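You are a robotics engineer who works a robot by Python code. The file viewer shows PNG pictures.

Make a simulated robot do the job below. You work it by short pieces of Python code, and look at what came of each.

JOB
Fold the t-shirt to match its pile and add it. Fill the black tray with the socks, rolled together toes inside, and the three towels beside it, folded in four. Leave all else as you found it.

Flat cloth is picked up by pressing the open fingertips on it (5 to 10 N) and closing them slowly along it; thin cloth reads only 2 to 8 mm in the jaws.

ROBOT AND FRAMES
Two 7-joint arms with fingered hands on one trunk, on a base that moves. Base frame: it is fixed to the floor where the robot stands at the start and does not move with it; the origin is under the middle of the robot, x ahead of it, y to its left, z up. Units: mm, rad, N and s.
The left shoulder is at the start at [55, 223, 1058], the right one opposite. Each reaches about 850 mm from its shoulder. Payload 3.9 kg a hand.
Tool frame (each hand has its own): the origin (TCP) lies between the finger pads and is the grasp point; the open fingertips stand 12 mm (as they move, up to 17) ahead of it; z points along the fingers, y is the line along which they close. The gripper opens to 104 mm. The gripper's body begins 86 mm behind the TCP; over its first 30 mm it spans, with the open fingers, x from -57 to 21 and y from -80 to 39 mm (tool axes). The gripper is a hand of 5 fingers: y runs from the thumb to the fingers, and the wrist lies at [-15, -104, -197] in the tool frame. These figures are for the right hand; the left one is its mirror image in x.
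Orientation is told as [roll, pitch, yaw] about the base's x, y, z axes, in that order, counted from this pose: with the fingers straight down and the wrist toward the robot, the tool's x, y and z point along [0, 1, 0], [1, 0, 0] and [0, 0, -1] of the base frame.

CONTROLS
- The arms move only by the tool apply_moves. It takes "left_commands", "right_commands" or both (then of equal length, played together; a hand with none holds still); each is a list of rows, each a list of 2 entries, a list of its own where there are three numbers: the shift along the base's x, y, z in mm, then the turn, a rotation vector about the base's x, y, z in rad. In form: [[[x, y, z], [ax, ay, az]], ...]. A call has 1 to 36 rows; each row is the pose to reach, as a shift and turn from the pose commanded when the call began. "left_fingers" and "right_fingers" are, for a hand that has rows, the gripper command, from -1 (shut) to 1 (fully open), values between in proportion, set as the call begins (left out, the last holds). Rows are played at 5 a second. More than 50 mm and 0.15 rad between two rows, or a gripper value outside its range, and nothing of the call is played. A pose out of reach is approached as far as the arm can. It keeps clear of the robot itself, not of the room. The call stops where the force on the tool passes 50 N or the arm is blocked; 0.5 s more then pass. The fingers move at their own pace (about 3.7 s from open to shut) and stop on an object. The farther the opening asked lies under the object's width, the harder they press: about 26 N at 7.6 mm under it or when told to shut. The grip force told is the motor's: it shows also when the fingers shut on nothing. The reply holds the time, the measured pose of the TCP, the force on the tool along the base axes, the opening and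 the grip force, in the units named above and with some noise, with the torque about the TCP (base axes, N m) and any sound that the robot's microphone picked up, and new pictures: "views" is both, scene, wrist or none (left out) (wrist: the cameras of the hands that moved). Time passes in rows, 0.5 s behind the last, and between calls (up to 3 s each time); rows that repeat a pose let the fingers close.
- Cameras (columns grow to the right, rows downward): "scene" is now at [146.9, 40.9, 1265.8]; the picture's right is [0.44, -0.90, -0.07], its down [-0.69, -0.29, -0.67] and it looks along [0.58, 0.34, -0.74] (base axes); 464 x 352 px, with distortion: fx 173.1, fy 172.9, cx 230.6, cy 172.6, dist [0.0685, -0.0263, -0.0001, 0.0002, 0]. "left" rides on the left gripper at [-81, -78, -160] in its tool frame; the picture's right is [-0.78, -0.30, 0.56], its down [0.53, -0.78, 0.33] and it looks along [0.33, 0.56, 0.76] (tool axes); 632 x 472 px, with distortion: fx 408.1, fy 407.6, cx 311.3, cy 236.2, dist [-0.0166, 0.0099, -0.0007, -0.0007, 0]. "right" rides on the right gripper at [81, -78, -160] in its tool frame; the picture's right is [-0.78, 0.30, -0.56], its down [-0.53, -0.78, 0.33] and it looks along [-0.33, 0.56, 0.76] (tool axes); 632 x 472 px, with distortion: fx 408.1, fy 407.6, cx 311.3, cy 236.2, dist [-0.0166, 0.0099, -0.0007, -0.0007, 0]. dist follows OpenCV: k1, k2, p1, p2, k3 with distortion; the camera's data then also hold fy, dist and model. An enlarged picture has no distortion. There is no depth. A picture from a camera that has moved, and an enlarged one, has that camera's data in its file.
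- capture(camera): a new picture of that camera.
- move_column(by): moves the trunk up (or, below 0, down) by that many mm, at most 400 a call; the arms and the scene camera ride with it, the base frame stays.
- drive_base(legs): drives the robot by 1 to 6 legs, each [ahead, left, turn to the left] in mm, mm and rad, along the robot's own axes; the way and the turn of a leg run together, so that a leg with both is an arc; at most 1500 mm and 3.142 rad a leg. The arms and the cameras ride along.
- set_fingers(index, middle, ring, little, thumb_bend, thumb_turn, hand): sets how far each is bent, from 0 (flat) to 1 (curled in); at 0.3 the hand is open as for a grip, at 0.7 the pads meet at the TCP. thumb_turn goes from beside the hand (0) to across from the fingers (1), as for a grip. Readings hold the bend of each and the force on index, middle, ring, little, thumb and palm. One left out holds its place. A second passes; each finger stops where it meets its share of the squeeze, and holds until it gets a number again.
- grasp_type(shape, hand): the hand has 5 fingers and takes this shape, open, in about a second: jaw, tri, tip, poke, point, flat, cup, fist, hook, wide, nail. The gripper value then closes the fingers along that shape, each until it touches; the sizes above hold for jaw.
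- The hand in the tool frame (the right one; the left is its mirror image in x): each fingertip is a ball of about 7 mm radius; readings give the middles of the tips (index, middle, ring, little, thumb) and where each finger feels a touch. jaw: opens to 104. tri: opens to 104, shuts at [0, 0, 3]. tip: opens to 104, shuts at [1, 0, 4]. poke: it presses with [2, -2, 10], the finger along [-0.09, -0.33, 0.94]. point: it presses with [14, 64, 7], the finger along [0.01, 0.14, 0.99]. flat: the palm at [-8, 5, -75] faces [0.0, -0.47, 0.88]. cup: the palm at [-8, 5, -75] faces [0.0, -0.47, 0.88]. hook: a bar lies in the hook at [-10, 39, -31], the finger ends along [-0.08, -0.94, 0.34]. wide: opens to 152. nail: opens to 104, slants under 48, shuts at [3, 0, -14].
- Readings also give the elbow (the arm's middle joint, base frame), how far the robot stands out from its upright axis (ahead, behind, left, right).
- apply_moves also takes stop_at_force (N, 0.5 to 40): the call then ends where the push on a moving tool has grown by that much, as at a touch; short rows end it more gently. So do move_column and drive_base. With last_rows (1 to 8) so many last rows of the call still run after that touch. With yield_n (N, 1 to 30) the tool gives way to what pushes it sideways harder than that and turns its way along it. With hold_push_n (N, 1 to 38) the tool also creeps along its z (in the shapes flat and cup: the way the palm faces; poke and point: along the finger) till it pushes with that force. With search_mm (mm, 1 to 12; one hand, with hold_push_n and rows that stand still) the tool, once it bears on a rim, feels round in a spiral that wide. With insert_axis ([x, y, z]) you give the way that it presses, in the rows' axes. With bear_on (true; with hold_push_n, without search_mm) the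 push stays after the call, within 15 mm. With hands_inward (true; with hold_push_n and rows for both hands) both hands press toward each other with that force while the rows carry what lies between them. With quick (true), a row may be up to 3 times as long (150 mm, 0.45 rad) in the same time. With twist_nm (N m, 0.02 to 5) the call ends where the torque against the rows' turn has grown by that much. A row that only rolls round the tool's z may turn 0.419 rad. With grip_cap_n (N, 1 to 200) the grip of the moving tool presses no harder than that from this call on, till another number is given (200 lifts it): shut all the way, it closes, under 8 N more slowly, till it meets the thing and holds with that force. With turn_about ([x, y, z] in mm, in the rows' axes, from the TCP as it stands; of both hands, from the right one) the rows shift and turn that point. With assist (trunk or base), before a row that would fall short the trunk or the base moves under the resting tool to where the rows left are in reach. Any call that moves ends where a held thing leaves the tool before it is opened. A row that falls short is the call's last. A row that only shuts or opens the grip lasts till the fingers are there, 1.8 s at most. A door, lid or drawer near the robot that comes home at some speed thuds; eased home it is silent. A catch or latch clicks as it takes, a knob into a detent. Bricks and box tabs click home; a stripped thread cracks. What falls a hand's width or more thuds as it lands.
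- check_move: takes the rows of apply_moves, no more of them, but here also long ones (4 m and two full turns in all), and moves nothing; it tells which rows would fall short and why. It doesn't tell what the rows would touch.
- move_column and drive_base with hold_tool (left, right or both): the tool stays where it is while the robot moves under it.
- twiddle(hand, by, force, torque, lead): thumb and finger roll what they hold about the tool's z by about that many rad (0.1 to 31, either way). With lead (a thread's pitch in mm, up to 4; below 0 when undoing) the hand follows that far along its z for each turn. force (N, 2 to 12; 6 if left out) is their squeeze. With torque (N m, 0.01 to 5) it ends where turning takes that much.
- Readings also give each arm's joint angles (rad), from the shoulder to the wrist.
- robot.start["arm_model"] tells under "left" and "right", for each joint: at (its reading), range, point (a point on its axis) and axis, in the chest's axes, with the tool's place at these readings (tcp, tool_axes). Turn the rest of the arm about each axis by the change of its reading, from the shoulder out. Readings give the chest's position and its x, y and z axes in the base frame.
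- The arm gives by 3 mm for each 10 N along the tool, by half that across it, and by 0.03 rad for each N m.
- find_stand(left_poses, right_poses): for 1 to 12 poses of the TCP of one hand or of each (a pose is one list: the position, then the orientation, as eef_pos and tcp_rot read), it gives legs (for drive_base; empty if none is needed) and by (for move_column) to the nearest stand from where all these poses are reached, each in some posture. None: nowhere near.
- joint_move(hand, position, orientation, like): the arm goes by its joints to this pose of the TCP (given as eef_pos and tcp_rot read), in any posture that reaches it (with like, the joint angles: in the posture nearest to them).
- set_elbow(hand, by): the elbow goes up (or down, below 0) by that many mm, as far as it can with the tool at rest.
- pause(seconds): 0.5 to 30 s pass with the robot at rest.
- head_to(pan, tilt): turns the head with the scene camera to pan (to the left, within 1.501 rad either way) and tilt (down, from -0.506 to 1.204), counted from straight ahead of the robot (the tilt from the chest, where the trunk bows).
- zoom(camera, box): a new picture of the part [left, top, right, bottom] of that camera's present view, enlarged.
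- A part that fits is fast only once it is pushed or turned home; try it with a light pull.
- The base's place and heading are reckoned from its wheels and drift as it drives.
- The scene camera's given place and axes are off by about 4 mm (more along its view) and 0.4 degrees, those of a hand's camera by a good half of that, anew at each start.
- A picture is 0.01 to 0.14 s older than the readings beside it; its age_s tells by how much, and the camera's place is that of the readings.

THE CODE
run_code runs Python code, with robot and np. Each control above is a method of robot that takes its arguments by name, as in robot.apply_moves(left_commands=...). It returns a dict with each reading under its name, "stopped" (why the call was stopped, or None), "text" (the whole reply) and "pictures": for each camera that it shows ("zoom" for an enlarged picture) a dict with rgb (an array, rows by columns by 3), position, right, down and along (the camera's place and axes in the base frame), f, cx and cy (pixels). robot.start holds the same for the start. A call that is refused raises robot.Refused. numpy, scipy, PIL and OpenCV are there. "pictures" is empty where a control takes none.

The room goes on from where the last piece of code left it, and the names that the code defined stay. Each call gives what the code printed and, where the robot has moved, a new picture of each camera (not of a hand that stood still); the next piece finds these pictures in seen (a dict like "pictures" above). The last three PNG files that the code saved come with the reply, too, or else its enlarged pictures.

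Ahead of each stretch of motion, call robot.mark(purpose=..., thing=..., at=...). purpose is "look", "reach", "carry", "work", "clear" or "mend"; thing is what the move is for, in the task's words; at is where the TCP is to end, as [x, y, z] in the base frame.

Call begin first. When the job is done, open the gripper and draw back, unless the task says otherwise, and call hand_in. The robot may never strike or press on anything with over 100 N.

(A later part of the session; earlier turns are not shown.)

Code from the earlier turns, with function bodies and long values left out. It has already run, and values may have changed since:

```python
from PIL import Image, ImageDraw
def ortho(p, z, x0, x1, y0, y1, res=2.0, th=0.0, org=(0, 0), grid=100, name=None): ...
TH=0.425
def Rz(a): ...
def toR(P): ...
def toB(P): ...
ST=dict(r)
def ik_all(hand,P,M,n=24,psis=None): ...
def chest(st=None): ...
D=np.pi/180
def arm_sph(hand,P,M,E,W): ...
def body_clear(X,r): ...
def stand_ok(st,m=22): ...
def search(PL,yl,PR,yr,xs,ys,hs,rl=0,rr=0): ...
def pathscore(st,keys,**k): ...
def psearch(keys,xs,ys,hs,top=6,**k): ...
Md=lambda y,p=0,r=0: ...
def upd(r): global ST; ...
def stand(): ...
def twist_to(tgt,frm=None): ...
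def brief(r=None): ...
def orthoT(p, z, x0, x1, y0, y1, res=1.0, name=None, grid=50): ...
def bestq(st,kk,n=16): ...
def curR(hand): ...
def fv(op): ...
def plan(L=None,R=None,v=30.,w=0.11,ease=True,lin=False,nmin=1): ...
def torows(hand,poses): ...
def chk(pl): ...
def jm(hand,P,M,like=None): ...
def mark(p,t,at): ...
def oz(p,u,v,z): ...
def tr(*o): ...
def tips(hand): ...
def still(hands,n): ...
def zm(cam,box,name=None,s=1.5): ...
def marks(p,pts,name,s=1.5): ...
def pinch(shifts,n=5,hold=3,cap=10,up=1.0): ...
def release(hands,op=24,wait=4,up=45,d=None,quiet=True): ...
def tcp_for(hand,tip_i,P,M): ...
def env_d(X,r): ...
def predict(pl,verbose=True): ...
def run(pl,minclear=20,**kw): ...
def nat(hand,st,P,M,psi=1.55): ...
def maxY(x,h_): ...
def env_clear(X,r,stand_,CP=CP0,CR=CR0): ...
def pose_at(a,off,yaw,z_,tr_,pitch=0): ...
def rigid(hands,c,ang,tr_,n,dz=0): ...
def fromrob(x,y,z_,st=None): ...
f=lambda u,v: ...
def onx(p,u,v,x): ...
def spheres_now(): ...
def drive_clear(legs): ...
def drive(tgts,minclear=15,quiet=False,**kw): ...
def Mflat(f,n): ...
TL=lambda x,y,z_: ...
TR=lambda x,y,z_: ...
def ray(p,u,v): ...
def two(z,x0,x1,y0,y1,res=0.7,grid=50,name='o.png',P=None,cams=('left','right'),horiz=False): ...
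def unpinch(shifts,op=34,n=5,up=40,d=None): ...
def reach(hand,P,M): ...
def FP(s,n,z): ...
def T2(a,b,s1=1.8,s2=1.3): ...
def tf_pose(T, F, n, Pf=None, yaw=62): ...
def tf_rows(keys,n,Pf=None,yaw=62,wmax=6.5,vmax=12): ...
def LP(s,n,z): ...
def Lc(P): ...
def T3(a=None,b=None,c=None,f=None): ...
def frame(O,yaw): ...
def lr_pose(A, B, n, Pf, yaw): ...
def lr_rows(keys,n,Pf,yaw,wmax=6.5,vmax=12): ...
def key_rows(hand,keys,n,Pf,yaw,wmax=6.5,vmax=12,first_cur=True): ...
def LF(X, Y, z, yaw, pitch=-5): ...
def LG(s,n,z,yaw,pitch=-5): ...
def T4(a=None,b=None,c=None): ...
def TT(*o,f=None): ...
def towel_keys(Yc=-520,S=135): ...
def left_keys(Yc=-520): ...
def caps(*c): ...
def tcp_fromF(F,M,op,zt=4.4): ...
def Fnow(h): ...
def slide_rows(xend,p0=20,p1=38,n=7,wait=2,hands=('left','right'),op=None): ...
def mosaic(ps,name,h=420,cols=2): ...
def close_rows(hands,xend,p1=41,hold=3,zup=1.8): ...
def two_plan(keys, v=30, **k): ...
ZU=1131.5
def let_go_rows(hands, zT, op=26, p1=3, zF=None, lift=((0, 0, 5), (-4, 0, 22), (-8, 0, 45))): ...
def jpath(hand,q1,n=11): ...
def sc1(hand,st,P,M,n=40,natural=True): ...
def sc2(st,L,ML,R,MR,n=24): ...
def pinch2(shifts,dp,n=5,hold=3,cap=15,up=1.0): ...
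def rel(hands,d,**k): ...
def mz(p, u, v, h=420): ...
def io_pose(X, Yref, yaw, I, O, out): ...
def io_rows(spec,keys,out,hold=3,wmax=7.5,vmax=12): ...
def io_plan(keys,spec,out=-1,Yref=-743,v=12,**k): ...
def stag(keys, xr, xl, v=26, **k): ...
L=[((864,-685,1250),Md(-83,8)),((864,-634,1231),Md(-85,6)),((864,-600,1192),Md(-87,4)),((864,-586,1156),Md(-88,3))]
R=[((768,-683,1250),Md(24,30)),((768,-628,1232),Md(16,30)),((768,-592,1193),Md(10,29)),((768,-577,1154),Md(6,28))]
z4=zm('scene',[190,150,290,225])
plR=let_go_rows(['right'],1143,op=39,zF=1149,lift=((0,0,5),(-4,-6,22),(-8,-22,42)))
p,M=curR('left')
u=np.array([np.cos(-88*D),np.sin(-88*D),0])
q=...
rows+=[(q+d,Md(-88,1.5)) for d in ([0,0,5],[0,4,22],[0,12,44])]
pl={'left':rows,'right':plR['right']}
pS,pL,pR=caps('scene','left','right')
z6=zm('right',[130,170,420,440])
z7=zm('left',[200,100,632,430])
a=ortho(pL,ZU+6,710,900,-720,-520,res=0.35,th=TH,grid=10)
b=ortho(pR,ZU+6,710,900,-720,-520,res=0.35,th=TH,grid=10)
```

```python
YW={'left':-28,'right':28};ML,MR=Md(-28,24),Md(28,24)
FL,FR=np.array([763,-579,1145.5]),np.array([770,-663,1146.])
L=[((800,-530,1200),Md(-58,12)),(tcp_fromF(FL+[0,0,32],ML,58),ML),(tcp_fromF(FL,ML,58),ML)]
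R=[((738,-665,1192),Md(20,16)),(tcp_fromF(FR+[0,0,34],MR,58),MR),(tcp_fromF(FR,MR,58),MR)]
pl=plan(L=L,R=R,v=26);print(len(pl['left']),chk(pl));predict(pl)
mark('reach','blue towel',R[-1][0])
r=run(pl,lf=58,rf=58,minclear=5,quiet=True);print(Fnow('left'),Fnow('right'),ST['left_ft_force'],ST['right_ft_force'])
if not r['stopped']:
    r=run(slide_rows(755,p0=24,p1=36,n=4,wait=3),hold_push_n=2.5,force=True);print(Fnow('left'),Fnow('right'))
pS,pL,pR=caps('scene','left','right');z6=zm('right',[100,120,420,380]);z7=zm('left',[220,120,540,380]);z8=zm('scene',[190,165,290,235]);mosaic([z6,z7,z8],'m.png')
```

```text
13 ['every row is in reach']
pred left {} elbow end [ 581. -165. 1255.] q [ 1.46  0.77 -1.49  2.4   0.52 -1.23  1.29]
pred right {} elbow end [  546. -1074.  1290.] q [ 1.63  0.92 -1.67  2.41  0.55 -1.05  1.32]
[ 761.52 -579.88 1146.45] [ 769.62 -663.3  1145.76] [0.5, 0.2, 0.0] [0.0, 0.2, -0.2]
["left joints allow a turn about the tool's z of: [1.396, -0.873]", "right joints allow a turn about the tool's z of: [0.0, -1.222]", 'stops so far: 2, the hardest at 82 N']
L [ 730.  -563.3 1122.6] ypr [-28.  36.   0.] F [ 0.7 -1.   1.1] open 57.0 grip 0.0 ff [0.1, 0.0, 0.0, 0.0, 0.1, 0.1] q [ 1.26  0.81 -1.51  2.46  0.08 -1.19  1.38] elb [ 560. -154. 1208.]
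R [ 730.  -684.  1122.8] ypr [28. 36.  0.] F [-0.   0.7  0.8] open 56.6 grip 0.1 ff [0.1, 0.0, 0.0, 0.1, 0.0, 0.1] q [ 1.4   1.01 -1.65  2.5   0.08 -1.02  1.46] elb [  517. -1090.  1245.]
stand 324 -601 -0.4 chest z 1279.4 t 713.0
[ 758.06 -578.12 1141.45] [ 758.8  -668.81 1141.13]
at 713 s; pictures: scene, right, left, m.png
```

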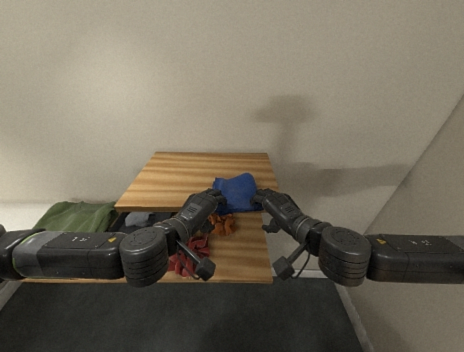

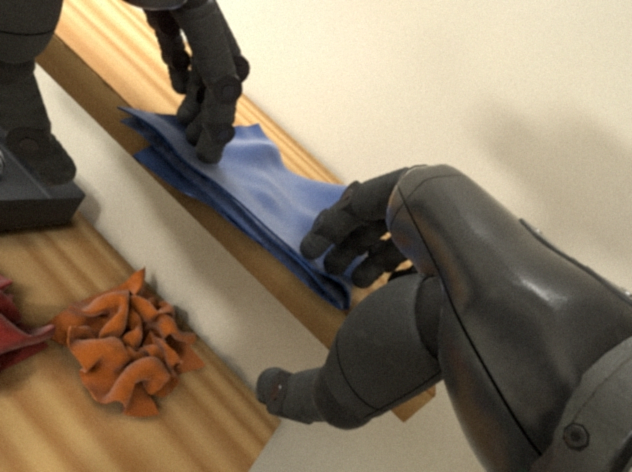

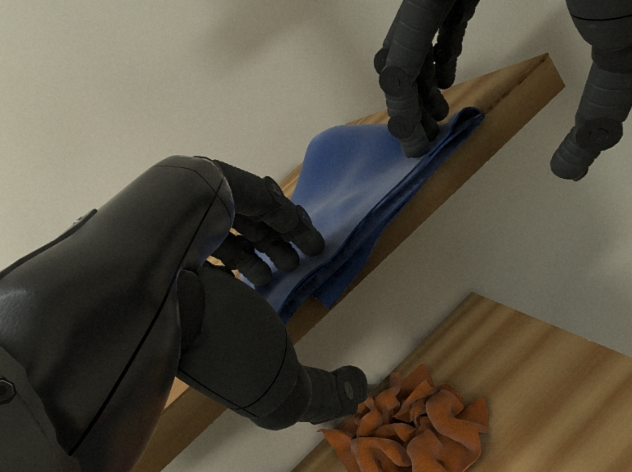

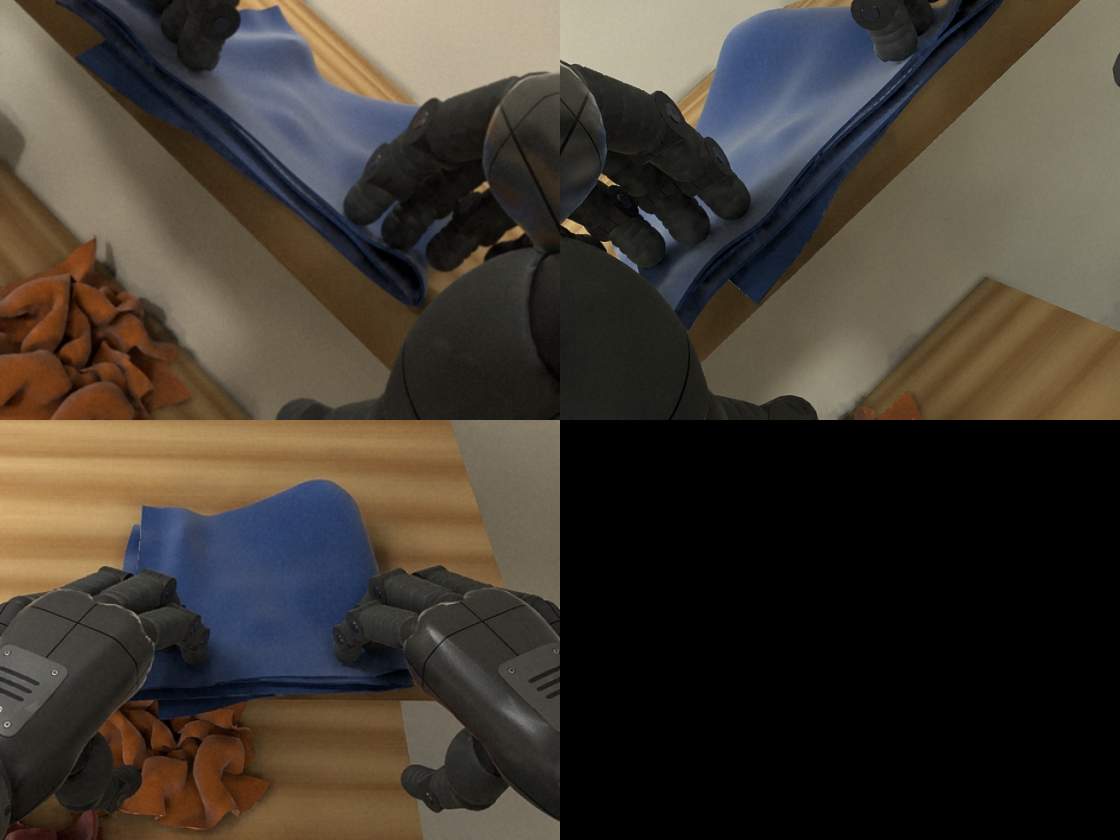

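```python
print(tr((pR,347,309),(pL,484,115)),tr((pR,133,156),(pL,329,308)))
a=ortho(z8,ZU+4,710,900,-720,-520,res=0.3,th=TH,grid=10,name='o.png');print(tips('left'),tips('right'))
```

```text
(array([ 743.1, -697.5, 1132.5]), [0.2, 0.2]) (array([ 729.5, -566.6, 1119.6]), [1.2, 1.2])
[[ 754.8 -584.  1141.6]
 [ 763.1 -568.9 1141.3]
 [ 769.4 -552.1 1144.5]
 [ 771.4 -536.9 1156.1]
 [ 704.4 -551.  1098.1]] [[ 756.4 -664.1 1141. ]
 [ 763.6 -678.  1141.3]
 [ 769.5 -694.8 1144.6]
 [ 771.4 -711.  1154.6]
 [ 704.6 -697.  1098.7]]
at 713 s; pictures: o.png
```

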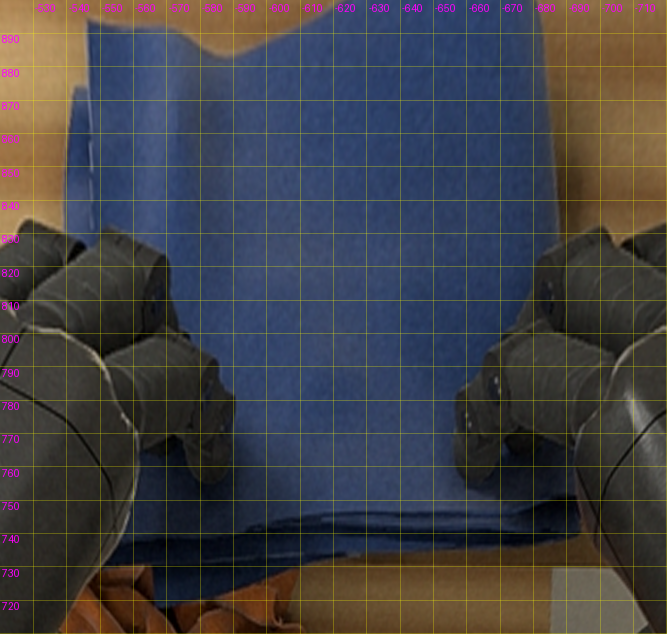

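```python
pl={}
for h,d in (('left',7),('right',14)):
    p,M=curR(h);u=np.array([np.cos(YW[h]*D),np.sin(YW[h]*D),0])/np.cos(28*D)
    pl[h]=[(p+[0,0,5]+u*1,M),(p+[0,0,6]+u*d*.8,M),(p+u*d+[0,0,2],M),(p+u*d+[0,0,-2.4],M),(p+u*d+[0,0,-2.4],M)]+[(p+u*(d-(d+3)*f)+[0,0,-2.4],M) for f in (.25,.55,.85,1)]
mark('work','blue towel',pl['right'][-1][0])
r=run(pl,force=True);print(Fnow('left'),Fnow('right'))
pS,pL,pR=caps('scene','left','right');z6=zm('right',[100,120,420,380]);z7=zm('left',[220,120,540,380]);z8=zm('scene',[190,165,290,235]);mosaic([z6,z7,z8,ortho(z8,ZU+4,710,860,-720,-520,res=0.36,th=TH,grid=10)],'m.png')
```

```text
["left joints allow a turn about the tool's z of: [1.396, -0.873]", "right joints allow a turn about the tool's z of: [0.0, -1.222]", 'stops so far: 2, the hardest at 82 N']
L [ 726.7 -562.1 1121.5] ypr [-28.  36.   0.] F [ 1.  -2.3  4.2] open 59.6 grip 0.2 ff [0.0, 0.0, 0.0, 0.0, 0.0, 0.1] q [ 1.24  0.82 -1.5   2.48  0.06 -1.19  1.38] elb [ 557. -151. 1204.]
R [ 727.1 -684.7 1121.3] ypr [28. 36.  0.] F [1.5 2.1 2.4] open 58.5 grip 0.0 ff [0.0, 0.0, 0.0, 0.1, 0.1, 0.0] q [ 1.37  1.02 -1.64  2.5   0.06 -1.01  1.45] elb [  515. -1091.  1241.]
stand 324 -601 -0.4 chest z 1279.4 t 715.5
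[ 754.6  -577.02 1140.5 ] [ 755.06 -669.75 1138.62]
at 716 s; pictures: scene, left, m.png
```

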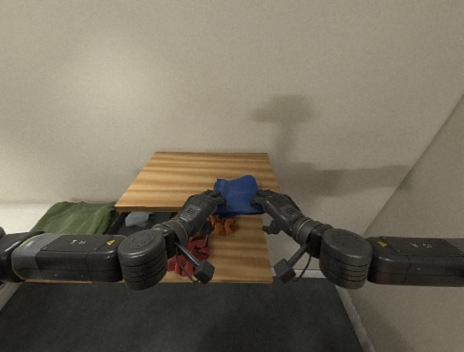

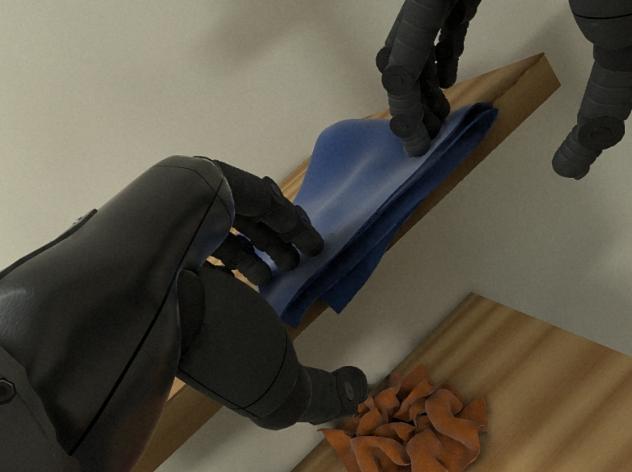

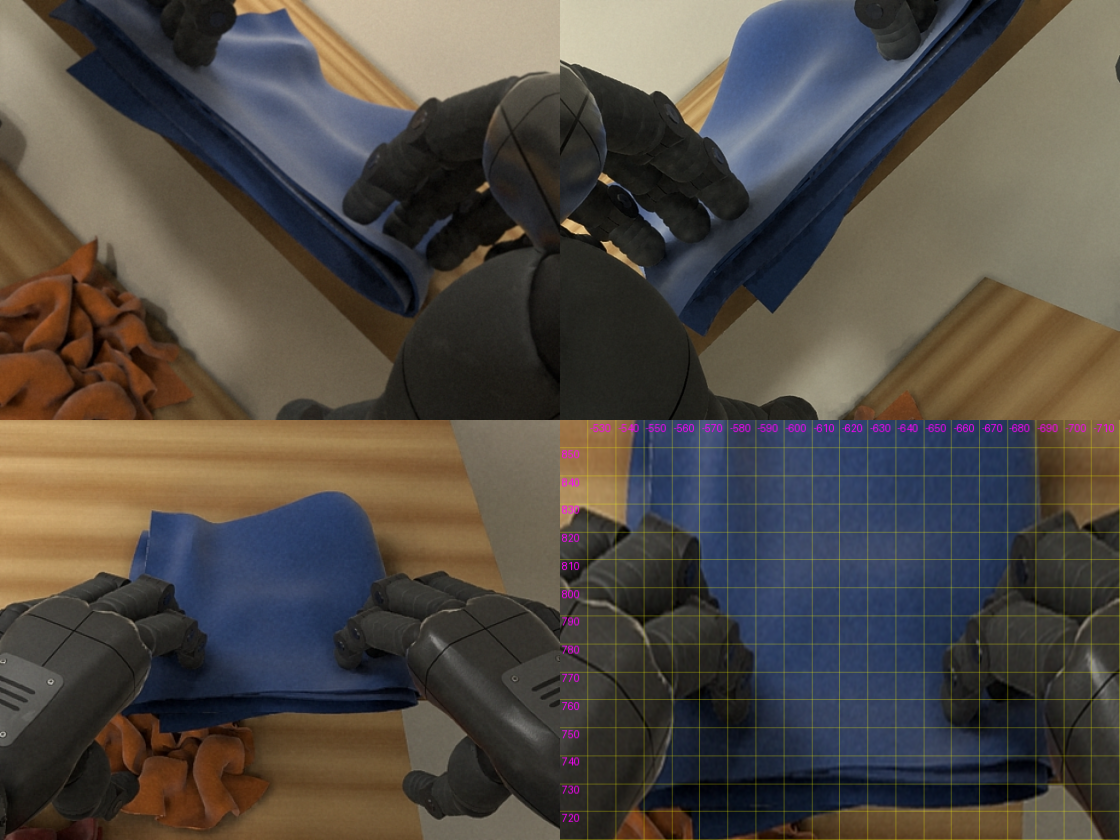

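```python
pl={}
for h,dz in (('left',1.2),('right',1.0)):
    p,M=curR(h);F=Fnow(h);off=M.T@(F-p);pl[h]=[(F+[0,0,dz]-Md(YW[h],p_)@off,Md(YW[h],p_)) for p_ in (41,48,54,57)]
print(chk(pl))
r=run(pl,force=True,quiet=True);print(ST['left_ft_force'],ST['right_ft_force'],Fnow('left'),Fnow('right'))
pl=close_rows(['left','right'],751.5,p1=46,zup=3.5,hold=4)
r=run(pl,lf=0,rf=0,grip_cap_n=13,force=True);print(tips('left'),tips('right'))
pS,pL,pR=caps('scene','left','right');z6=zm('right',[100,120,420,380]);z7=zm('left',[220,120,540,380]);z8=zm('scene',[190,165,290,235]);mosaic([z6,z7,z8],'m.png')
```

```text
['every row is in reach']
[0.2, -0.2, 3.3] [-1.3, 0.4, 2.4] [ 753.12 -575.79 1140.37] [ 752.44 -671.18 1139.13]
["left joints allow a turn about the tool's z of: [3.84, -1.396]", "right joints allow a turn about the tool's z of: [1.047, -5.585]", 'stops so far: 2, the hardest at 82 N']
L [ 744.8 -571.5 1142.1] ypr [-28.  46.  -0.] F [ 1.2 -1.7  3. ] open 0.0 grip 13.3 ff [0.1, 0.0, 0.0, 0.0, 0.0, 0.0] q [ 1.19  0.81 -1.5   2.44 -0.18 -1.14  1.44] elb [ 556. -155. 1191.]
R [ 745.6 -675.4 1142. ] ypr [28. 46. -0.] F [0.7 1.5 2.5] open 0.0 grip 12.7 ff [0.1, 0.0, 0.0, 0.0, 0.0, 0.0] q [ 1.28  1.   -1.6   2.47 -0.19 -1.    1.54] elb [  517. -1087.  1224.]
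stand 324 -601 -0.4 chest z 1279.4 t 720.6
[[ 751.5 -581.8 1145.2]
 [ 757.7 -566.  1143.4]
 [ 759.5 -547.1 1142.3]
 [ 759.1 -530.  1151.9]
 [ 742.6 -569.9 1133.1]] [[ 749.5 -664.1 1143.7]
 [ 758.4 -681.5 1142.4]
 [ 758.1 -700.4 1142.1]
 [ 758.7 -717.3 1151.4]
 [ 742.1 -676.4 1132.8]]
at 721 s; pictures: scene, right, left, m.png
```

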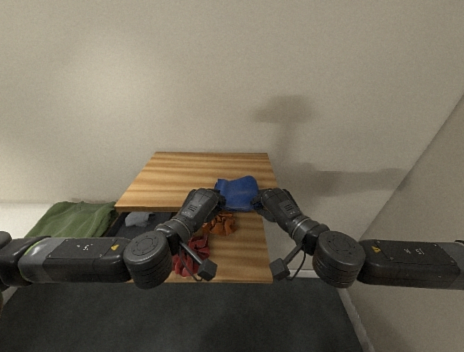

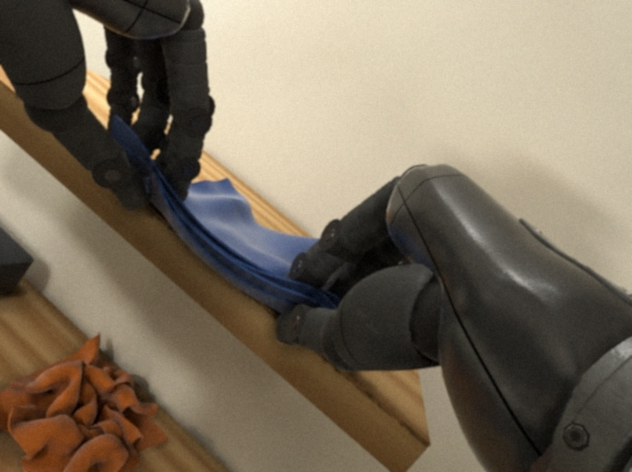

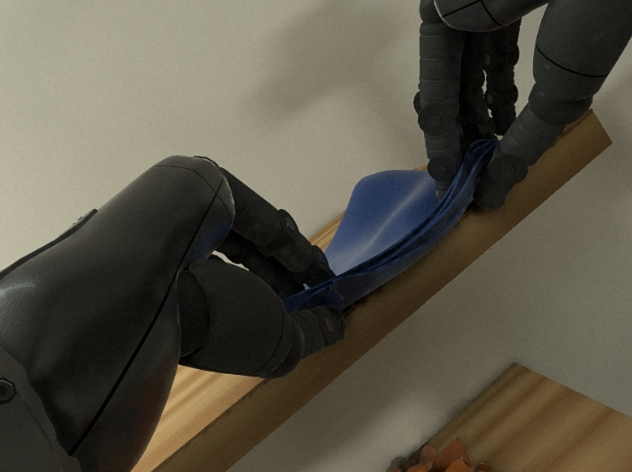

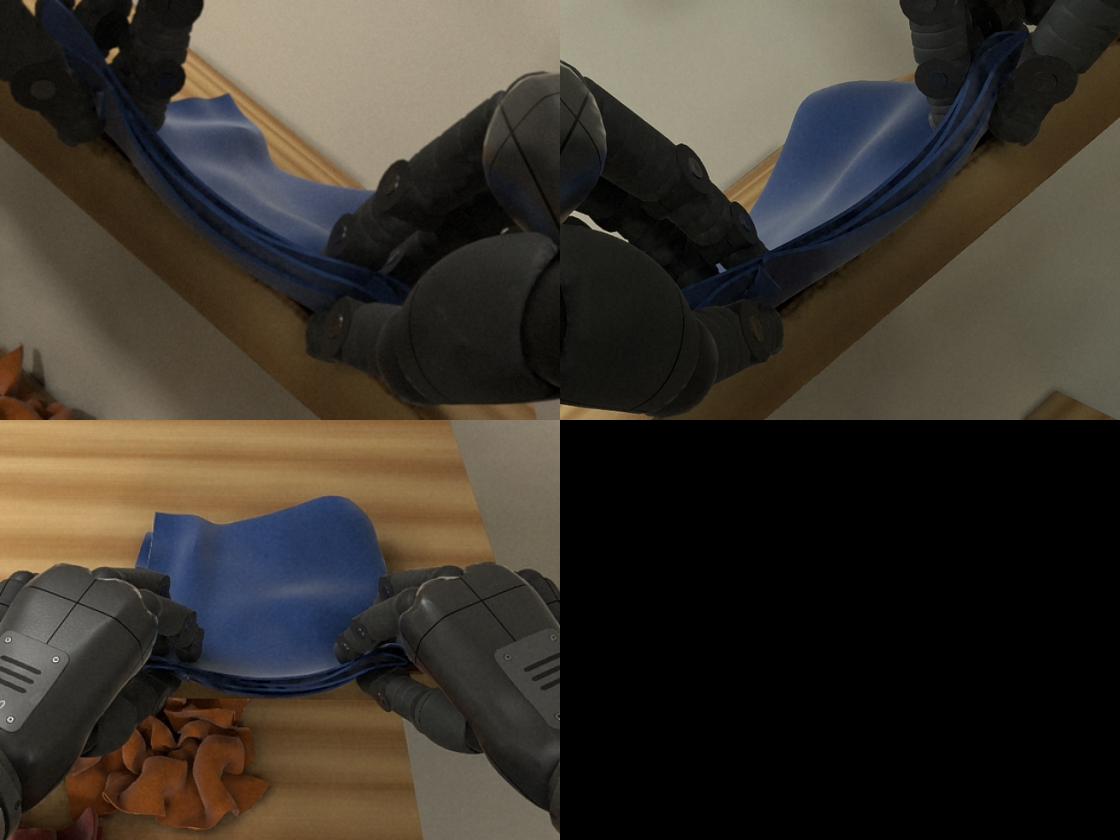

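```python
pl=two_plan([(747,-623.5,1170,103,29,45),(756,-623.5,1230,102,31,43),(750,-623.5,1288,102,33,40)],v=26)
print(len(pl['left']),chk(pl));predict(pl)
mark('carry','blue towel',[770,-234,828])
r=run(pl,minclear=-20,quiet=True)
r=drive((272,-375,0),minclear=10)
pS,pL,pR=caps('scene','left','right');z8=zm('scene',[160,90,310,240],'z.png',1.6)
```

```text
8 ['every row is in reach']
pred left {} elbow end [ 565. -151. 1312.] q [ 1.68  0.83 -1.31  2.36  0.67 -1.07  1.23]
pred right {} elbow end [  515. -1092.  1332.] q [ 1.84  1.01 -1.48  2.38  0.72 -0.89  1.23]
['stops so far: 2, the hardest at 82 N']
L [ 698.3 -348.4 1286.3] ypr [-33.  40.   0.] F [ 0.7 -1.9  0.5] open 0.0 grip 12.9 ff [0.1, 0.1, 0.0, 0.0, 0.0, 0.0] q [ 1.67  0.82 -1.3   2.36  0.67 -1.09  1.22] elb [ 513.   72. 1309.]
R [ 697.7 -451.7 1285.9] ypr [33. 40.  0.] F [-0.1  2.4 -0.8] open 0.0 grip 13.6 ff [0.0, 0.0, 0.0, 0.1, 0.1, 0.0] q [ 1.84  1.01 -1.48  2.39  0.72 -0.88  1.23] elb [ 461. -868. 1332.]
stand 266 -377 0.2 chest z 1279.4 t 726.6
at 730 s; pictures: scene, right, left, z.png
```

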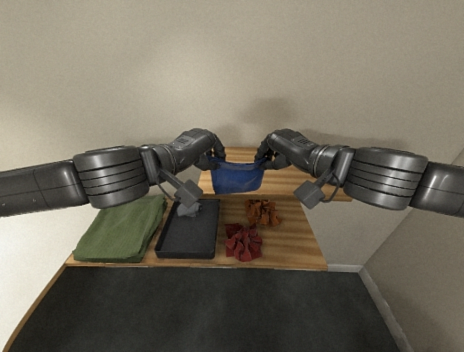

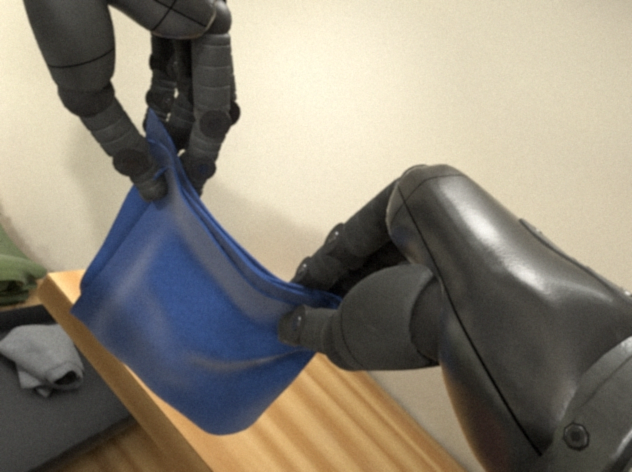

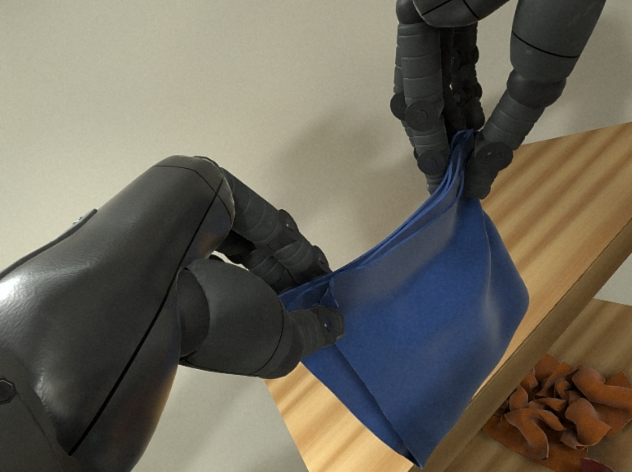

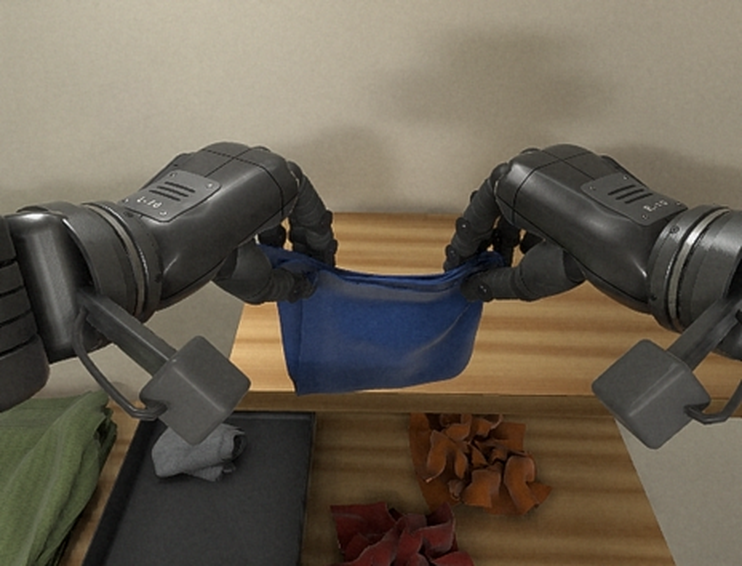

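```python
z9=zm('scene',[145,190,235,270],'z.png',1.6)
a=ortho(z9,858,680,1080,-340,-40,res=0.6,th=TH,grid=20);b=ortho(z9,808,680,1080,-340,-40,res=0.6,th=TH,grid=20);Image.fromarray(np.hstack([a,b])).save('o.png')
KT=[(696,-330,1200,102,35,38),(694,-215,1060,102,35,42),(705,-184,988,102,35,48),(790,-182,968,102,35,48),(897,-182,945,102,35,48),(865,-182,918,102,35,40),(810,-182,865,102,36,22),(772,-182,830,102,37,6)]
pl=two_plan(KT,v=30);print(len(pl['left']),chk(pl));predict(pl)
```

```text
28 ['every row is in reach']
pred left {} elbow end [ 525.   58. 1253.] q [ 1.52  0.75 -2.45  1.46 -1.26 -0.1   2.95]
pred right {'upper': (52, 17), 'bracket': (47, 19)} elbow end [ 591. -545. 1197.] q [ 1.35 -0.13 -2.23  1.09  0.64 -0.49  1.45]
at 736 s; pictures: scene, z.png, o.png
```

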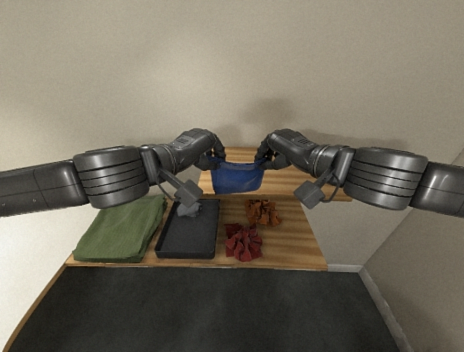

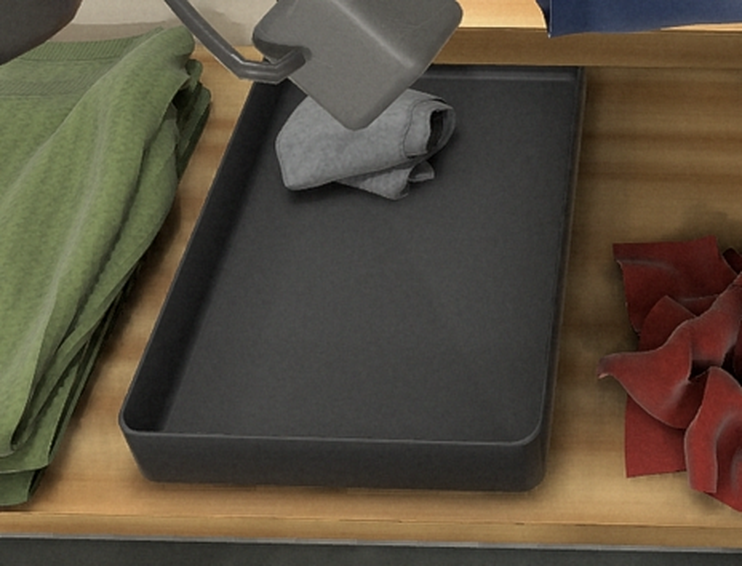

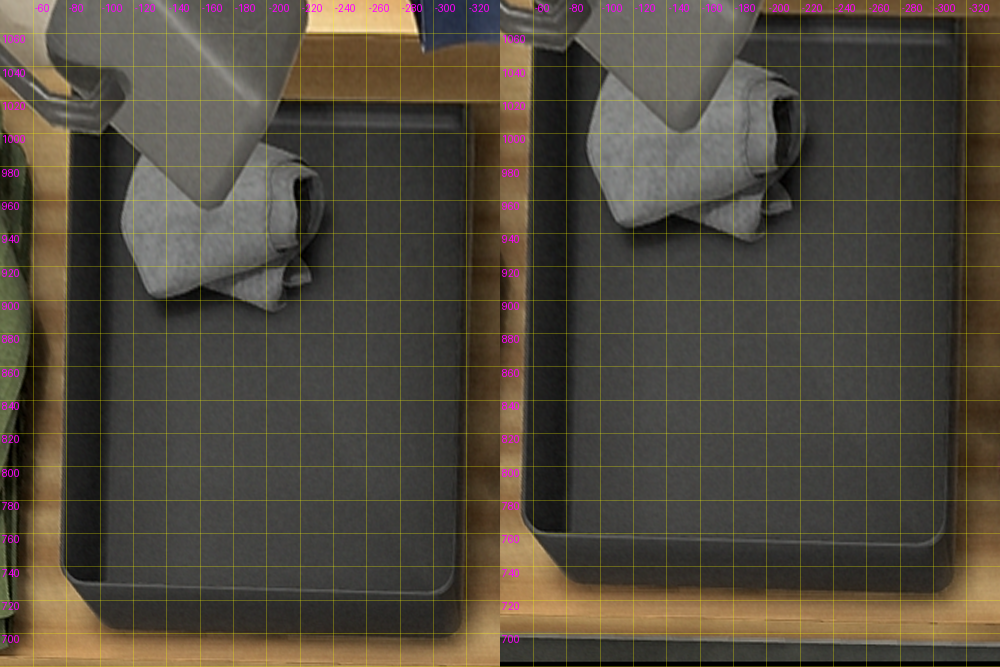

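```python
pl=two_plan(KT[:3],v=36)
r=run(pl,minclear=15)
pS,pL,pR=caps('scene','left','right')
a=ortho(pL,858,680,960,-340,-40,res=0.6,th=TH,grid=20);b=ortho(pR,858,680,960,-340,-40,res=0.6,th=TH,grid=20);Image.fromarray(np.hstack([a,b])).save('o.png')
```

```text
["left joints allow a turn about the tool's z of: [0.0, -2.967]", "right joints allow a turn about the tool's z of: [1.571, -3.316]", 'stops so far: 2, the hardest at 82 N']
L [ 704.9 -132.7  990.2] ypr [-35.  48.   0.] F [ 0.6 -0.4  0. ] open 0.0 grip 12.9 ff [0.1, 0.1, 0.0, 0.0, 0.0, 0.0] q [ 0.3   1.32 -0.96  1.97 -1.88 -0.38  2.94] elb [ 318.  158. 1189.]
R [ 705.2 -234.4  990.6] ypr [35. 48. -0.] F [ 0.1  0.7 -0.8] open 0.0 grip 13.3 ff [0.0, 0.0, 0.0, 0.1, 0.0, 0.1] q [ 1.04  0.26 -1.8   1.83 -0.61 -1.07  1.74] elb [ 553. -666. 1114.]
stand 266 -377 0.2 chest z 1279.4 t 741.3
at 744 s; pictures: scene, right, left, o.png
```

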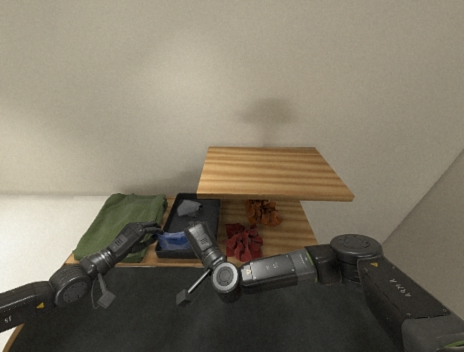

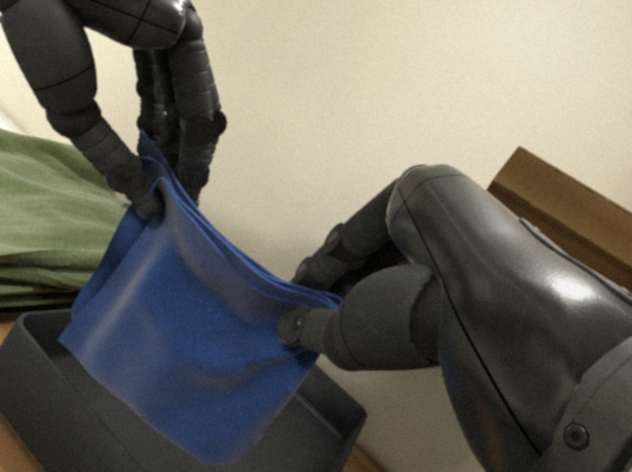

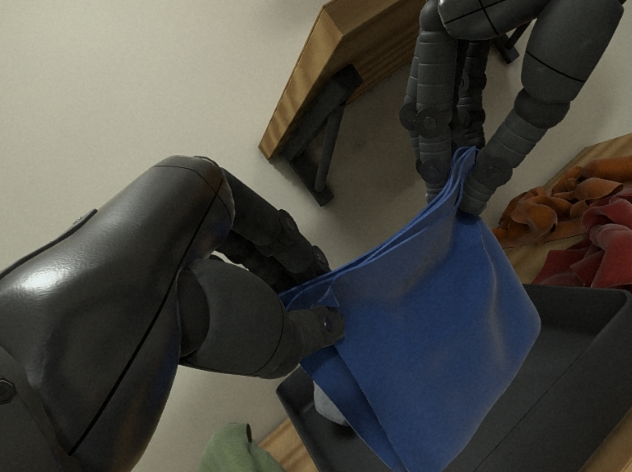

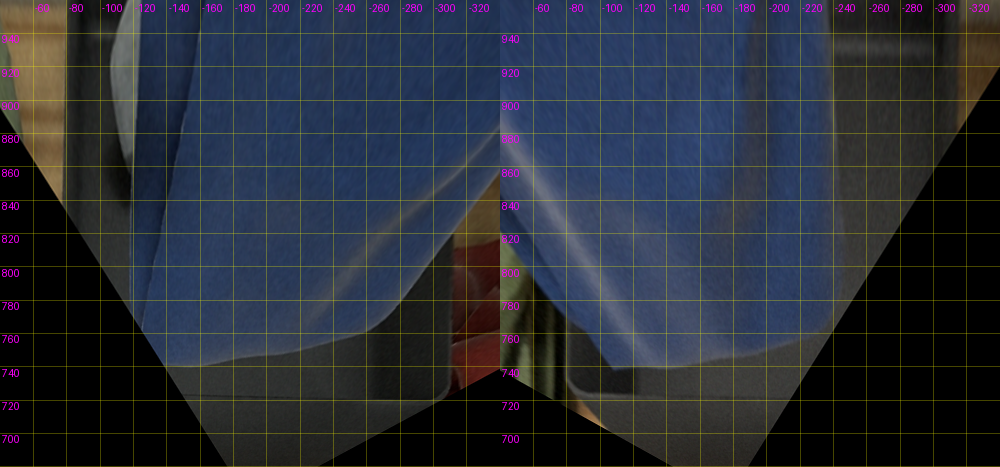

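```python
KT2=[(800,-182,968,102,35,48),(905,-182,948,102,35,48),(875,-182,920,102,35,40),(820,-182,868,102,36,22),(783,-182,836,102,37,6)]
pl=two_plan(KT2,v=24);print(len(pl['left']),chk(pl));predict(pl)
r=run(pl,minclear=10)
print(tips('left'),tips('right'))
pS,pL,pR=caps('scene','left','right');z9=zm('scene',[145,190,235,270],'z.png',1.6)
```

```text
18 ['left hand would fall short: row 4, 5, 6, 7, 8, 9, 10, 11, 12, 13, 14, 15 (row 4: joint 7 at its end (1 is at the shoulder); short by 6.0 mm and 0.0 rad; another posture of the arm reaches the last pose; with assist the robot looks for a place from which the rows are in reach)']
pred left {} elbow end [ 521.   63. 1246.] q [ 1.49  0.77 -2.36  1.43 -1.33 -0.03  2.97]
pred right {'upper': (45, 8), 'bracket': (39, 8)} elbow end [ 592. -535. 1210.] q [ 1.39 -0.16 -2.29  1.06  0.7  -0.43  1.47]
['left hand would fall short: row 4, 5, 6, 7, 8, 9, 10, 11, 12, 13, 14, 15 (row 4: joint 7 at its end (1 is at the shoulder); short by 6.0 mm and 0.0 rad; another posture of the arm reaches the last pose; with assist the robot looks for a place from which the rows are in reach)']
Traceback (most recent call last):
  File "code267", line 3, in <module>
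    r=run(pl,minclear=10)
  File "code56", line 32, in run
    return _run(pl,**kw)
  File "code18", line 44, in run
    print(c_); raise RuntimeError('would fall short')
               ^^^^^^^^^^^^^^^^^^^^^^^^^^^^^^^^^^^^^^
RuntimeError: would fall short
at 748 s; pictures: scene
```

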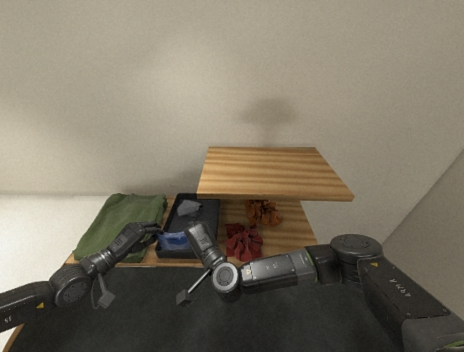

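```python
def selfmotion(hand,P,M,psis=np.linspace(0.2,2.2,11)):
    CPc,CRc=chest();pc=CRc.T@(toB(P)-CPc);Mc=CRc.T@Rz(TH)@M
    for psi,q,mg,E,W in ik_all(hand,pc,Mc,psis=psis):
        if q[2]<0.6: 
            X,r=arm_sph(hand,pc,Mc,E,W);print(round(psi,1),q.round(2),toR(CRc@E+CPc).round(),round(body_clear(X,r)))
selfmotion('left',*curR('left'));print()
selfmotion('left',np.array([905,-131,948.]),Md(-35,48));print()
selfmotion('left',np.array([783,-131,836.]),Md(-37,6))
```

```text
0.2 [-0.09  0.13  0.44  1.97  1.41 -1.06 -1.1 ] [ 267. -104.  956.] 36
0.2 [-0.09  0.13  0.44  1.97 -1.73  1.06  2.04] [ 267. -104.  956.] 36
0.4 [-0.15  0.28  0.33  1.97  1.5  -0.89 -1.07] [250. -59. 968.] 62
0.4 [-0.15  0.28  0.33  1.97 -1.64  0.89  2.07] [250. -59. 968.] 62
0.6 [-0.2   0.43  0.22  1.97  1.6  -0.72 -1.07] [239. -14. 986.] 89
0.6 [-0.2   0.43  0.22  1.97 -1.54  0.72  2.07] [239. -14. 986.] 89
0.8 [-0.23  0.59  0.12  1.97  1.72 -0.54 -1.09] [ 236.   29. 1012.] 115
0.8 [-0.23  0.59  0.12  1.97 -1.42  0.54  2.05] [ 236.   29. 1012.] 115
1.0 [-0.24  0.75  0.01  1.97  1.91 -0.38 -1.19] [ 240.   68. 1043.] 138
1.0 [-0.24  0.75  0.01  1.97 -1.24  0.38  1.95] [ 240.   68. 1043.] 138
1.2 [-0.23  0.91 -0.12  1.97  2.29 -0.23 -1.48] [ 251.  102. 1078.] 158
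1.2 [-0.23  0.91 -0.12  1.97 -0.85  0.23  1.66] [ 251.  102. 1078.] 158
1.4 [-0.17  1.07 -0.29  1.97  0.1   0.16  0.8 ] [ 270.  129. 1116.] 174
1.6 [-0.01  1.21 -0.55  1.97  0.94  0.25  0.04] [ 294.  148. 1155.] 174
1.8 [ 0.37  1.33 -1.05  1.97 -1.87 -0.4   2.94] [ 323.  158. 1194.] 174
1.8 [ 0.37  1.33 -1.05  1.97  1.27  0.4  -0.2 ] [ 323.  158. 1194.] 174
2.0 [ 1.08  1.35 -1.85  1.97 -1.7  -0.57  2.87] [ 356.  160. 1232.] 174
2.0 [ 1.08  1.35 -1.85  1.97  1.44  0.57 -0.27] [ 356.  160. 1232.] 174
2.2 [ 1.59  1.26 -2.46  1.97 -1.58 -0.75  2.85] [ 392.  152. 1266.] 174
2.2 [ 1.59  1.26 -2.46  1.97  1.56  0.75 -0.29] [ 392.  152. 1266.] 174

0.2 [ 0.48  0.26  0.13  1.09  1.59 -0.85 -1.44] [ 442.  -67. 1010.] 58
0.2 [ 0.48  0.26  0.13  1.09 -1.55  0.85  1.7 ] [ 442.  -67. 1010.] 58
0.4 [ 0.48  0.36 -0.05  1.09  1.77 -0.74 -1.46] [ 437.  -39. 1017.] 74
0.4 [ 0.48  0.36 -0.05  1.09 -1.37  0.74  1.69] [ 437.  -39. 1017.] 74
0.6 [ 0.49  0.46 -0.23  1.09  1.98 -0.64 -1.51] [ 435.  -13. 1029.] 90
0.6 [ 0.49  0.46 -0.23  1.09 -1.16  0.64  1.63] [ 435.  -13. 1029.] 90
0.8 [ 0.53  0.56 -0.42  1.09  2.23 -0.55 -1.61] [ 436.   11. 1046.] 104
0.8 [ 0.53  0.56 -0.42  1.09 -0.91  0.55  1.54] [ 436.   11. 1046.] 104
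1.0 [ 0.59  0.64 -0.62  1.09  2.54 -0.47 -1.77] [ 441.   32. 1065.] 117
1.0 [ 0.59  0.64 -0.62  1.09 -0.6   0.47  1.38] [ 441.   32. 1065.] 117
1.2 [ 0.67  0.72 -0.85  1.09 -0.23  0.43  1.15] [ 449.   49. 1088.] 127
1.4 [ 0.79  0.77 -1.1   1.09  0.17  0.43  0.89] [ 460.   61. 1112.] 135
1.6 [ 0.92  0.81 -1.37  1.09 -2.59 -0.47 -2.49] [ 472.   68. 1138.] 140
1.6 [ 0.92  0.81 -1.37  1.09  0.55  0.47  0.66] [ 472.   68. 1138.] 140
1.8 [ 1.07  0.81 -1.65  1.09 -2.27 -0.54 -2.65] [ 487.   69. 1163.] 142
1.8 [ 1.07  0.81 -1.65  1.09  0.87  0.54  0.49] [ 487.   69. 1163.] 142
2.0 [ 1.21  0.79 -1.92  1.09 -2.01 -0.63 -2.76] [ 503.   65. 1187.] 142
2.0 [ 1.21  0.79 -1.92  1.09  1.13  0.63  0.38] [ 503.   65. 1187.] 142
2.2 [ 1.33  0.75 -2.18  1.09 -1.8  -0.73 -2.82] [ 520.   55. 1209.] 139
2.2 [ 1.33  0.75 -2.18  1.09  1.34  0.73  0.32] [ 520.   55. 1209.] 139

0.2 [ 0.31  0.21  0.1   1.44  0.7  -1.23 -0.81] [395. -85. 981.] 46
0.2 [ 0.31  0.21  0.1   1.44 -2.44  1.23  2.33] [395. -85. 981.] 46
0.4 [ 0.31  0.34 -0.06  1.44  0.81 -1.13 -0.7 ] [391. -48. 991.] 69
0.4 [ 0.31  0.34 -0.06  1.44 -2.33  1.13  2.44] [391. -48. 991.] 69
0.6 [ 0.33  0.46 -0.22  1.44  0.91 -1.03 -0.6 ] [ 392.  -13. 1007.] 89
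0.6 [ 0.33  0.46 -0.22  1.44 -2.23  1.03  2.54] [ 392.  -13. 1007.] 89
0.8 [ 0.37  0.58 -0.4   1.44  1.   -0.92 -0.51] [ 396.   19. 1028.] 108
0.8 [ 0.37  0.58 -0.4   1.44 -2.14  0.92  2.63] [ 396.   19. 1028.] 108
1.0 [ 0.45  0.69 -0.6   1.44  1.09 -0.8  -0.42] [ 405.   46. 1053.] 125
1.0 [ 0.45  0.69 -0.6   1.44 -2.05  0.8   2.72] [ 405.   46. 1053.] 125
1.2 [ 0.56  0.79 -0.83  1.44  1.17 -0.68 -0.33] [ 418.   67. 1083.] 137
1.2 [ 0.56  0.79 -0.83  1.44 -1.97  0.68  2.81] [ 418.   67. 1083.] 137
1.4 [ 0.71  0.86 -1.1   1.44  1.25 -0.55 -0.25] [ 433.   82. 1114.] 146
1.4 [ 0.71  0.86 -1.1   1.44 -1.89  0.55  2.89] [ 433.   82. 1114.] 146
1.6 [ 0.9   0.9  -1.4   1.44  1.32 -0.42 -0.17] [ 452.   90. 1147.] 152
1.6 [ 0.9   0.9  -1.4   1.44 -1.82  0.42  2.98] [ 452.   90. 1147.] 152
1.8 [ 1.1   0.91 -1.71  1.44  1.39 -0.28 -0.08] [ 472.   90. 1179.] 153
2.0 [ 1.3   0.87 -2.02  1.44  1.44 -0.15  0.02] [ 493.   83. 1210.] 151
2.2 [ 1.45  0.8  -2.29  1.44  1.08 -0.02  0.52] [ 515.   69. 1239.] 146
2.2 [ 1.45  0.8  -2.29  1.44 -2.06  0.02 -2.62] [ 515.   69. 1239.] 146
at 748 s; pictures: none, as the robot has not moved
```

```python
def tray_plan(keys,Yc=-182,S=102,v=24):
    return plan(L=[((X,Yc+S/2,Z),Md(*l)) for X,Z,l,r_ in keys],R=[((X,Yc-S/2,Z),Md(*r_)) for X,Z,l,r_ in keys],v=v)
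for l in [((-35,25),(-35,22),(-35,18),(-36,12),(-37,6)),((-50,35),(-55,25),(-52,18),(-46,12),(-42,6)),((-60,42),(-60,30),(-55,20),(-48,12),(-42,6))]:
    keys=[(770,975,l[0],(35,48)),(905,948,l[1],(35,48)),(875,920,l[2],(35,40)),(820,868,l[3],(36,22)),(783,836,l[4],(37,6))]
    pl=tray_plan(keys);print(l[0],len(pl['left']),chk(pl));predict(pl)
```

```text
(-35, 25) 19 ['every row is in reach']
pred left {} elbow end [ 421.   71. 1090.] q [ 0.59  0.81 -0.89  1.44 -1.96  0.65  2.83]
pred right {'upper': (45, 7), 'bracket': (39, 9)} elbow end [ 592. -535. 1210.] q [ 1.39 -0.16 -2.29  1.06  0.7  -0.43  1.47]
(-50, 35) 18 ['left hand would fall short: row 2, 3, 4, 5, 6, 7, 8, 9, 10, 11, 12, 13, 14, 15, 16 (row 2: joint 3, 7 at its end (1 is at the shoulder); short by 11.0 mm and 0.052 rad; another posture of the arm reaches the last pose; with assist the robot looks for a place from which the rows are in reach)']
pred left {} elbow end [ 478.   87. 1185.] q [ 1.14  0.89 -1.76  1.39 -1.4   0.29  2.67]
pred right {'upper': (44, 8), 'bracket': (40, 8)} elbow end [ 592. -535. 1210.] q [ 1.39 -0.16 -2.29  1.06  0.7  -0.44  1.47]
(-60, 42) 19 ['left hand would fall short: row 1, 2, 3, 4, 5, 6, 7, 8, 9, 10, 11, 12, 13, 14, 15, 16, 17, 18 (row 1: joint 7 at its end (1 is at the shoulder); short by 5.0 mm and 0.035 rad; another posture of the arm reaches the last pose; with assist the robot looks for a place from which the rows are in reach)']
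pred left {} elbow end [ 484.   86. 1194.] q [ 1.2   0.88 -1.86  1.39 -1.32  0.25  2.64]
pred right {'upper': (45, 9), 'bracket': (40, 9)} elbow end [ 592. -535. 1210.] q [ 1.39 -0.16 -2.29  1.06  0.7  -0.43  1.47]
at 748 s; pictures: scene
```

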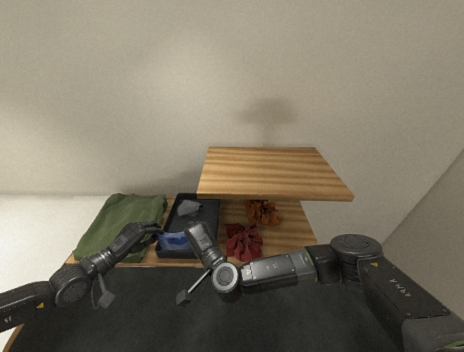

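```python
keys=[(770,975,(-35,25),(35,44)),(908,948,(-35,22),(35,42)),(878,920,(-35,18),(35,35)),(822,868,(-36,12),(36,20)),(783,836,(-37,6),(37,6))]
pl=tray_plan(keys);print(chk(pl))
r=run(pl,minclear=10)
print(tips('left'),tips('right'))
pS,pL,pR=caps('scene','left','right');z9=zm('scene',[145,190,235,270],'z.png',1.6)
```

```text
['every row is in reach']
["left joints allow a turn about the tool's z of: [1.745, 0.0]", "right joints allow a turn about the tool's z of: [1.047, -0.349]", 'stops so far: 2, the hardest at 82 N']
L [ 782.4 -133.1  836. ] ypr [-37.   6.  -0.] F [ 0.4 -4.   0. ] open 0.0 grip 12.6 ff [0.1, 0.1, 0.0, 0.0, 0.0, 0.0] q [ 0.56  0.8  -0.84  1.45 -1.98  0.67  2.84] elb [ 418.   69. 1084.]
R [ 782.2 -232.5  836. ] ypr [37.  6.  0.] F [0.4 3.8 0.3] open 0.0 grip 13.1 ff [0.1, 0.1, 0.1, 0.1, 0.0, 0.0] q [ 1.3  -0.08 -2.09  1.08  0.68 -0.52  1.26] elb [ 589. -557. 1184.]
stand 266 -377 0.2 chest z 1279.4 t 752.6
[[ 787.3 -144.4  831.5]
 [ 794.  -128.   832.1]
 [ 798.5 -112.1  835.4]
 [ 809.4  -99.1  847.7]
 [ 775.3 -129.9  832.8]] [[ 785.8 -223.5  831. ]
 [ 794.3 -238.5  830.5]
 [ 798.6 -255.1  836.3]
 [ 808.1 -267.2  848. ]
 [ 776.  -238.7  830.6]]
at 753 s; pictures: scene, right, left, z.png
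```

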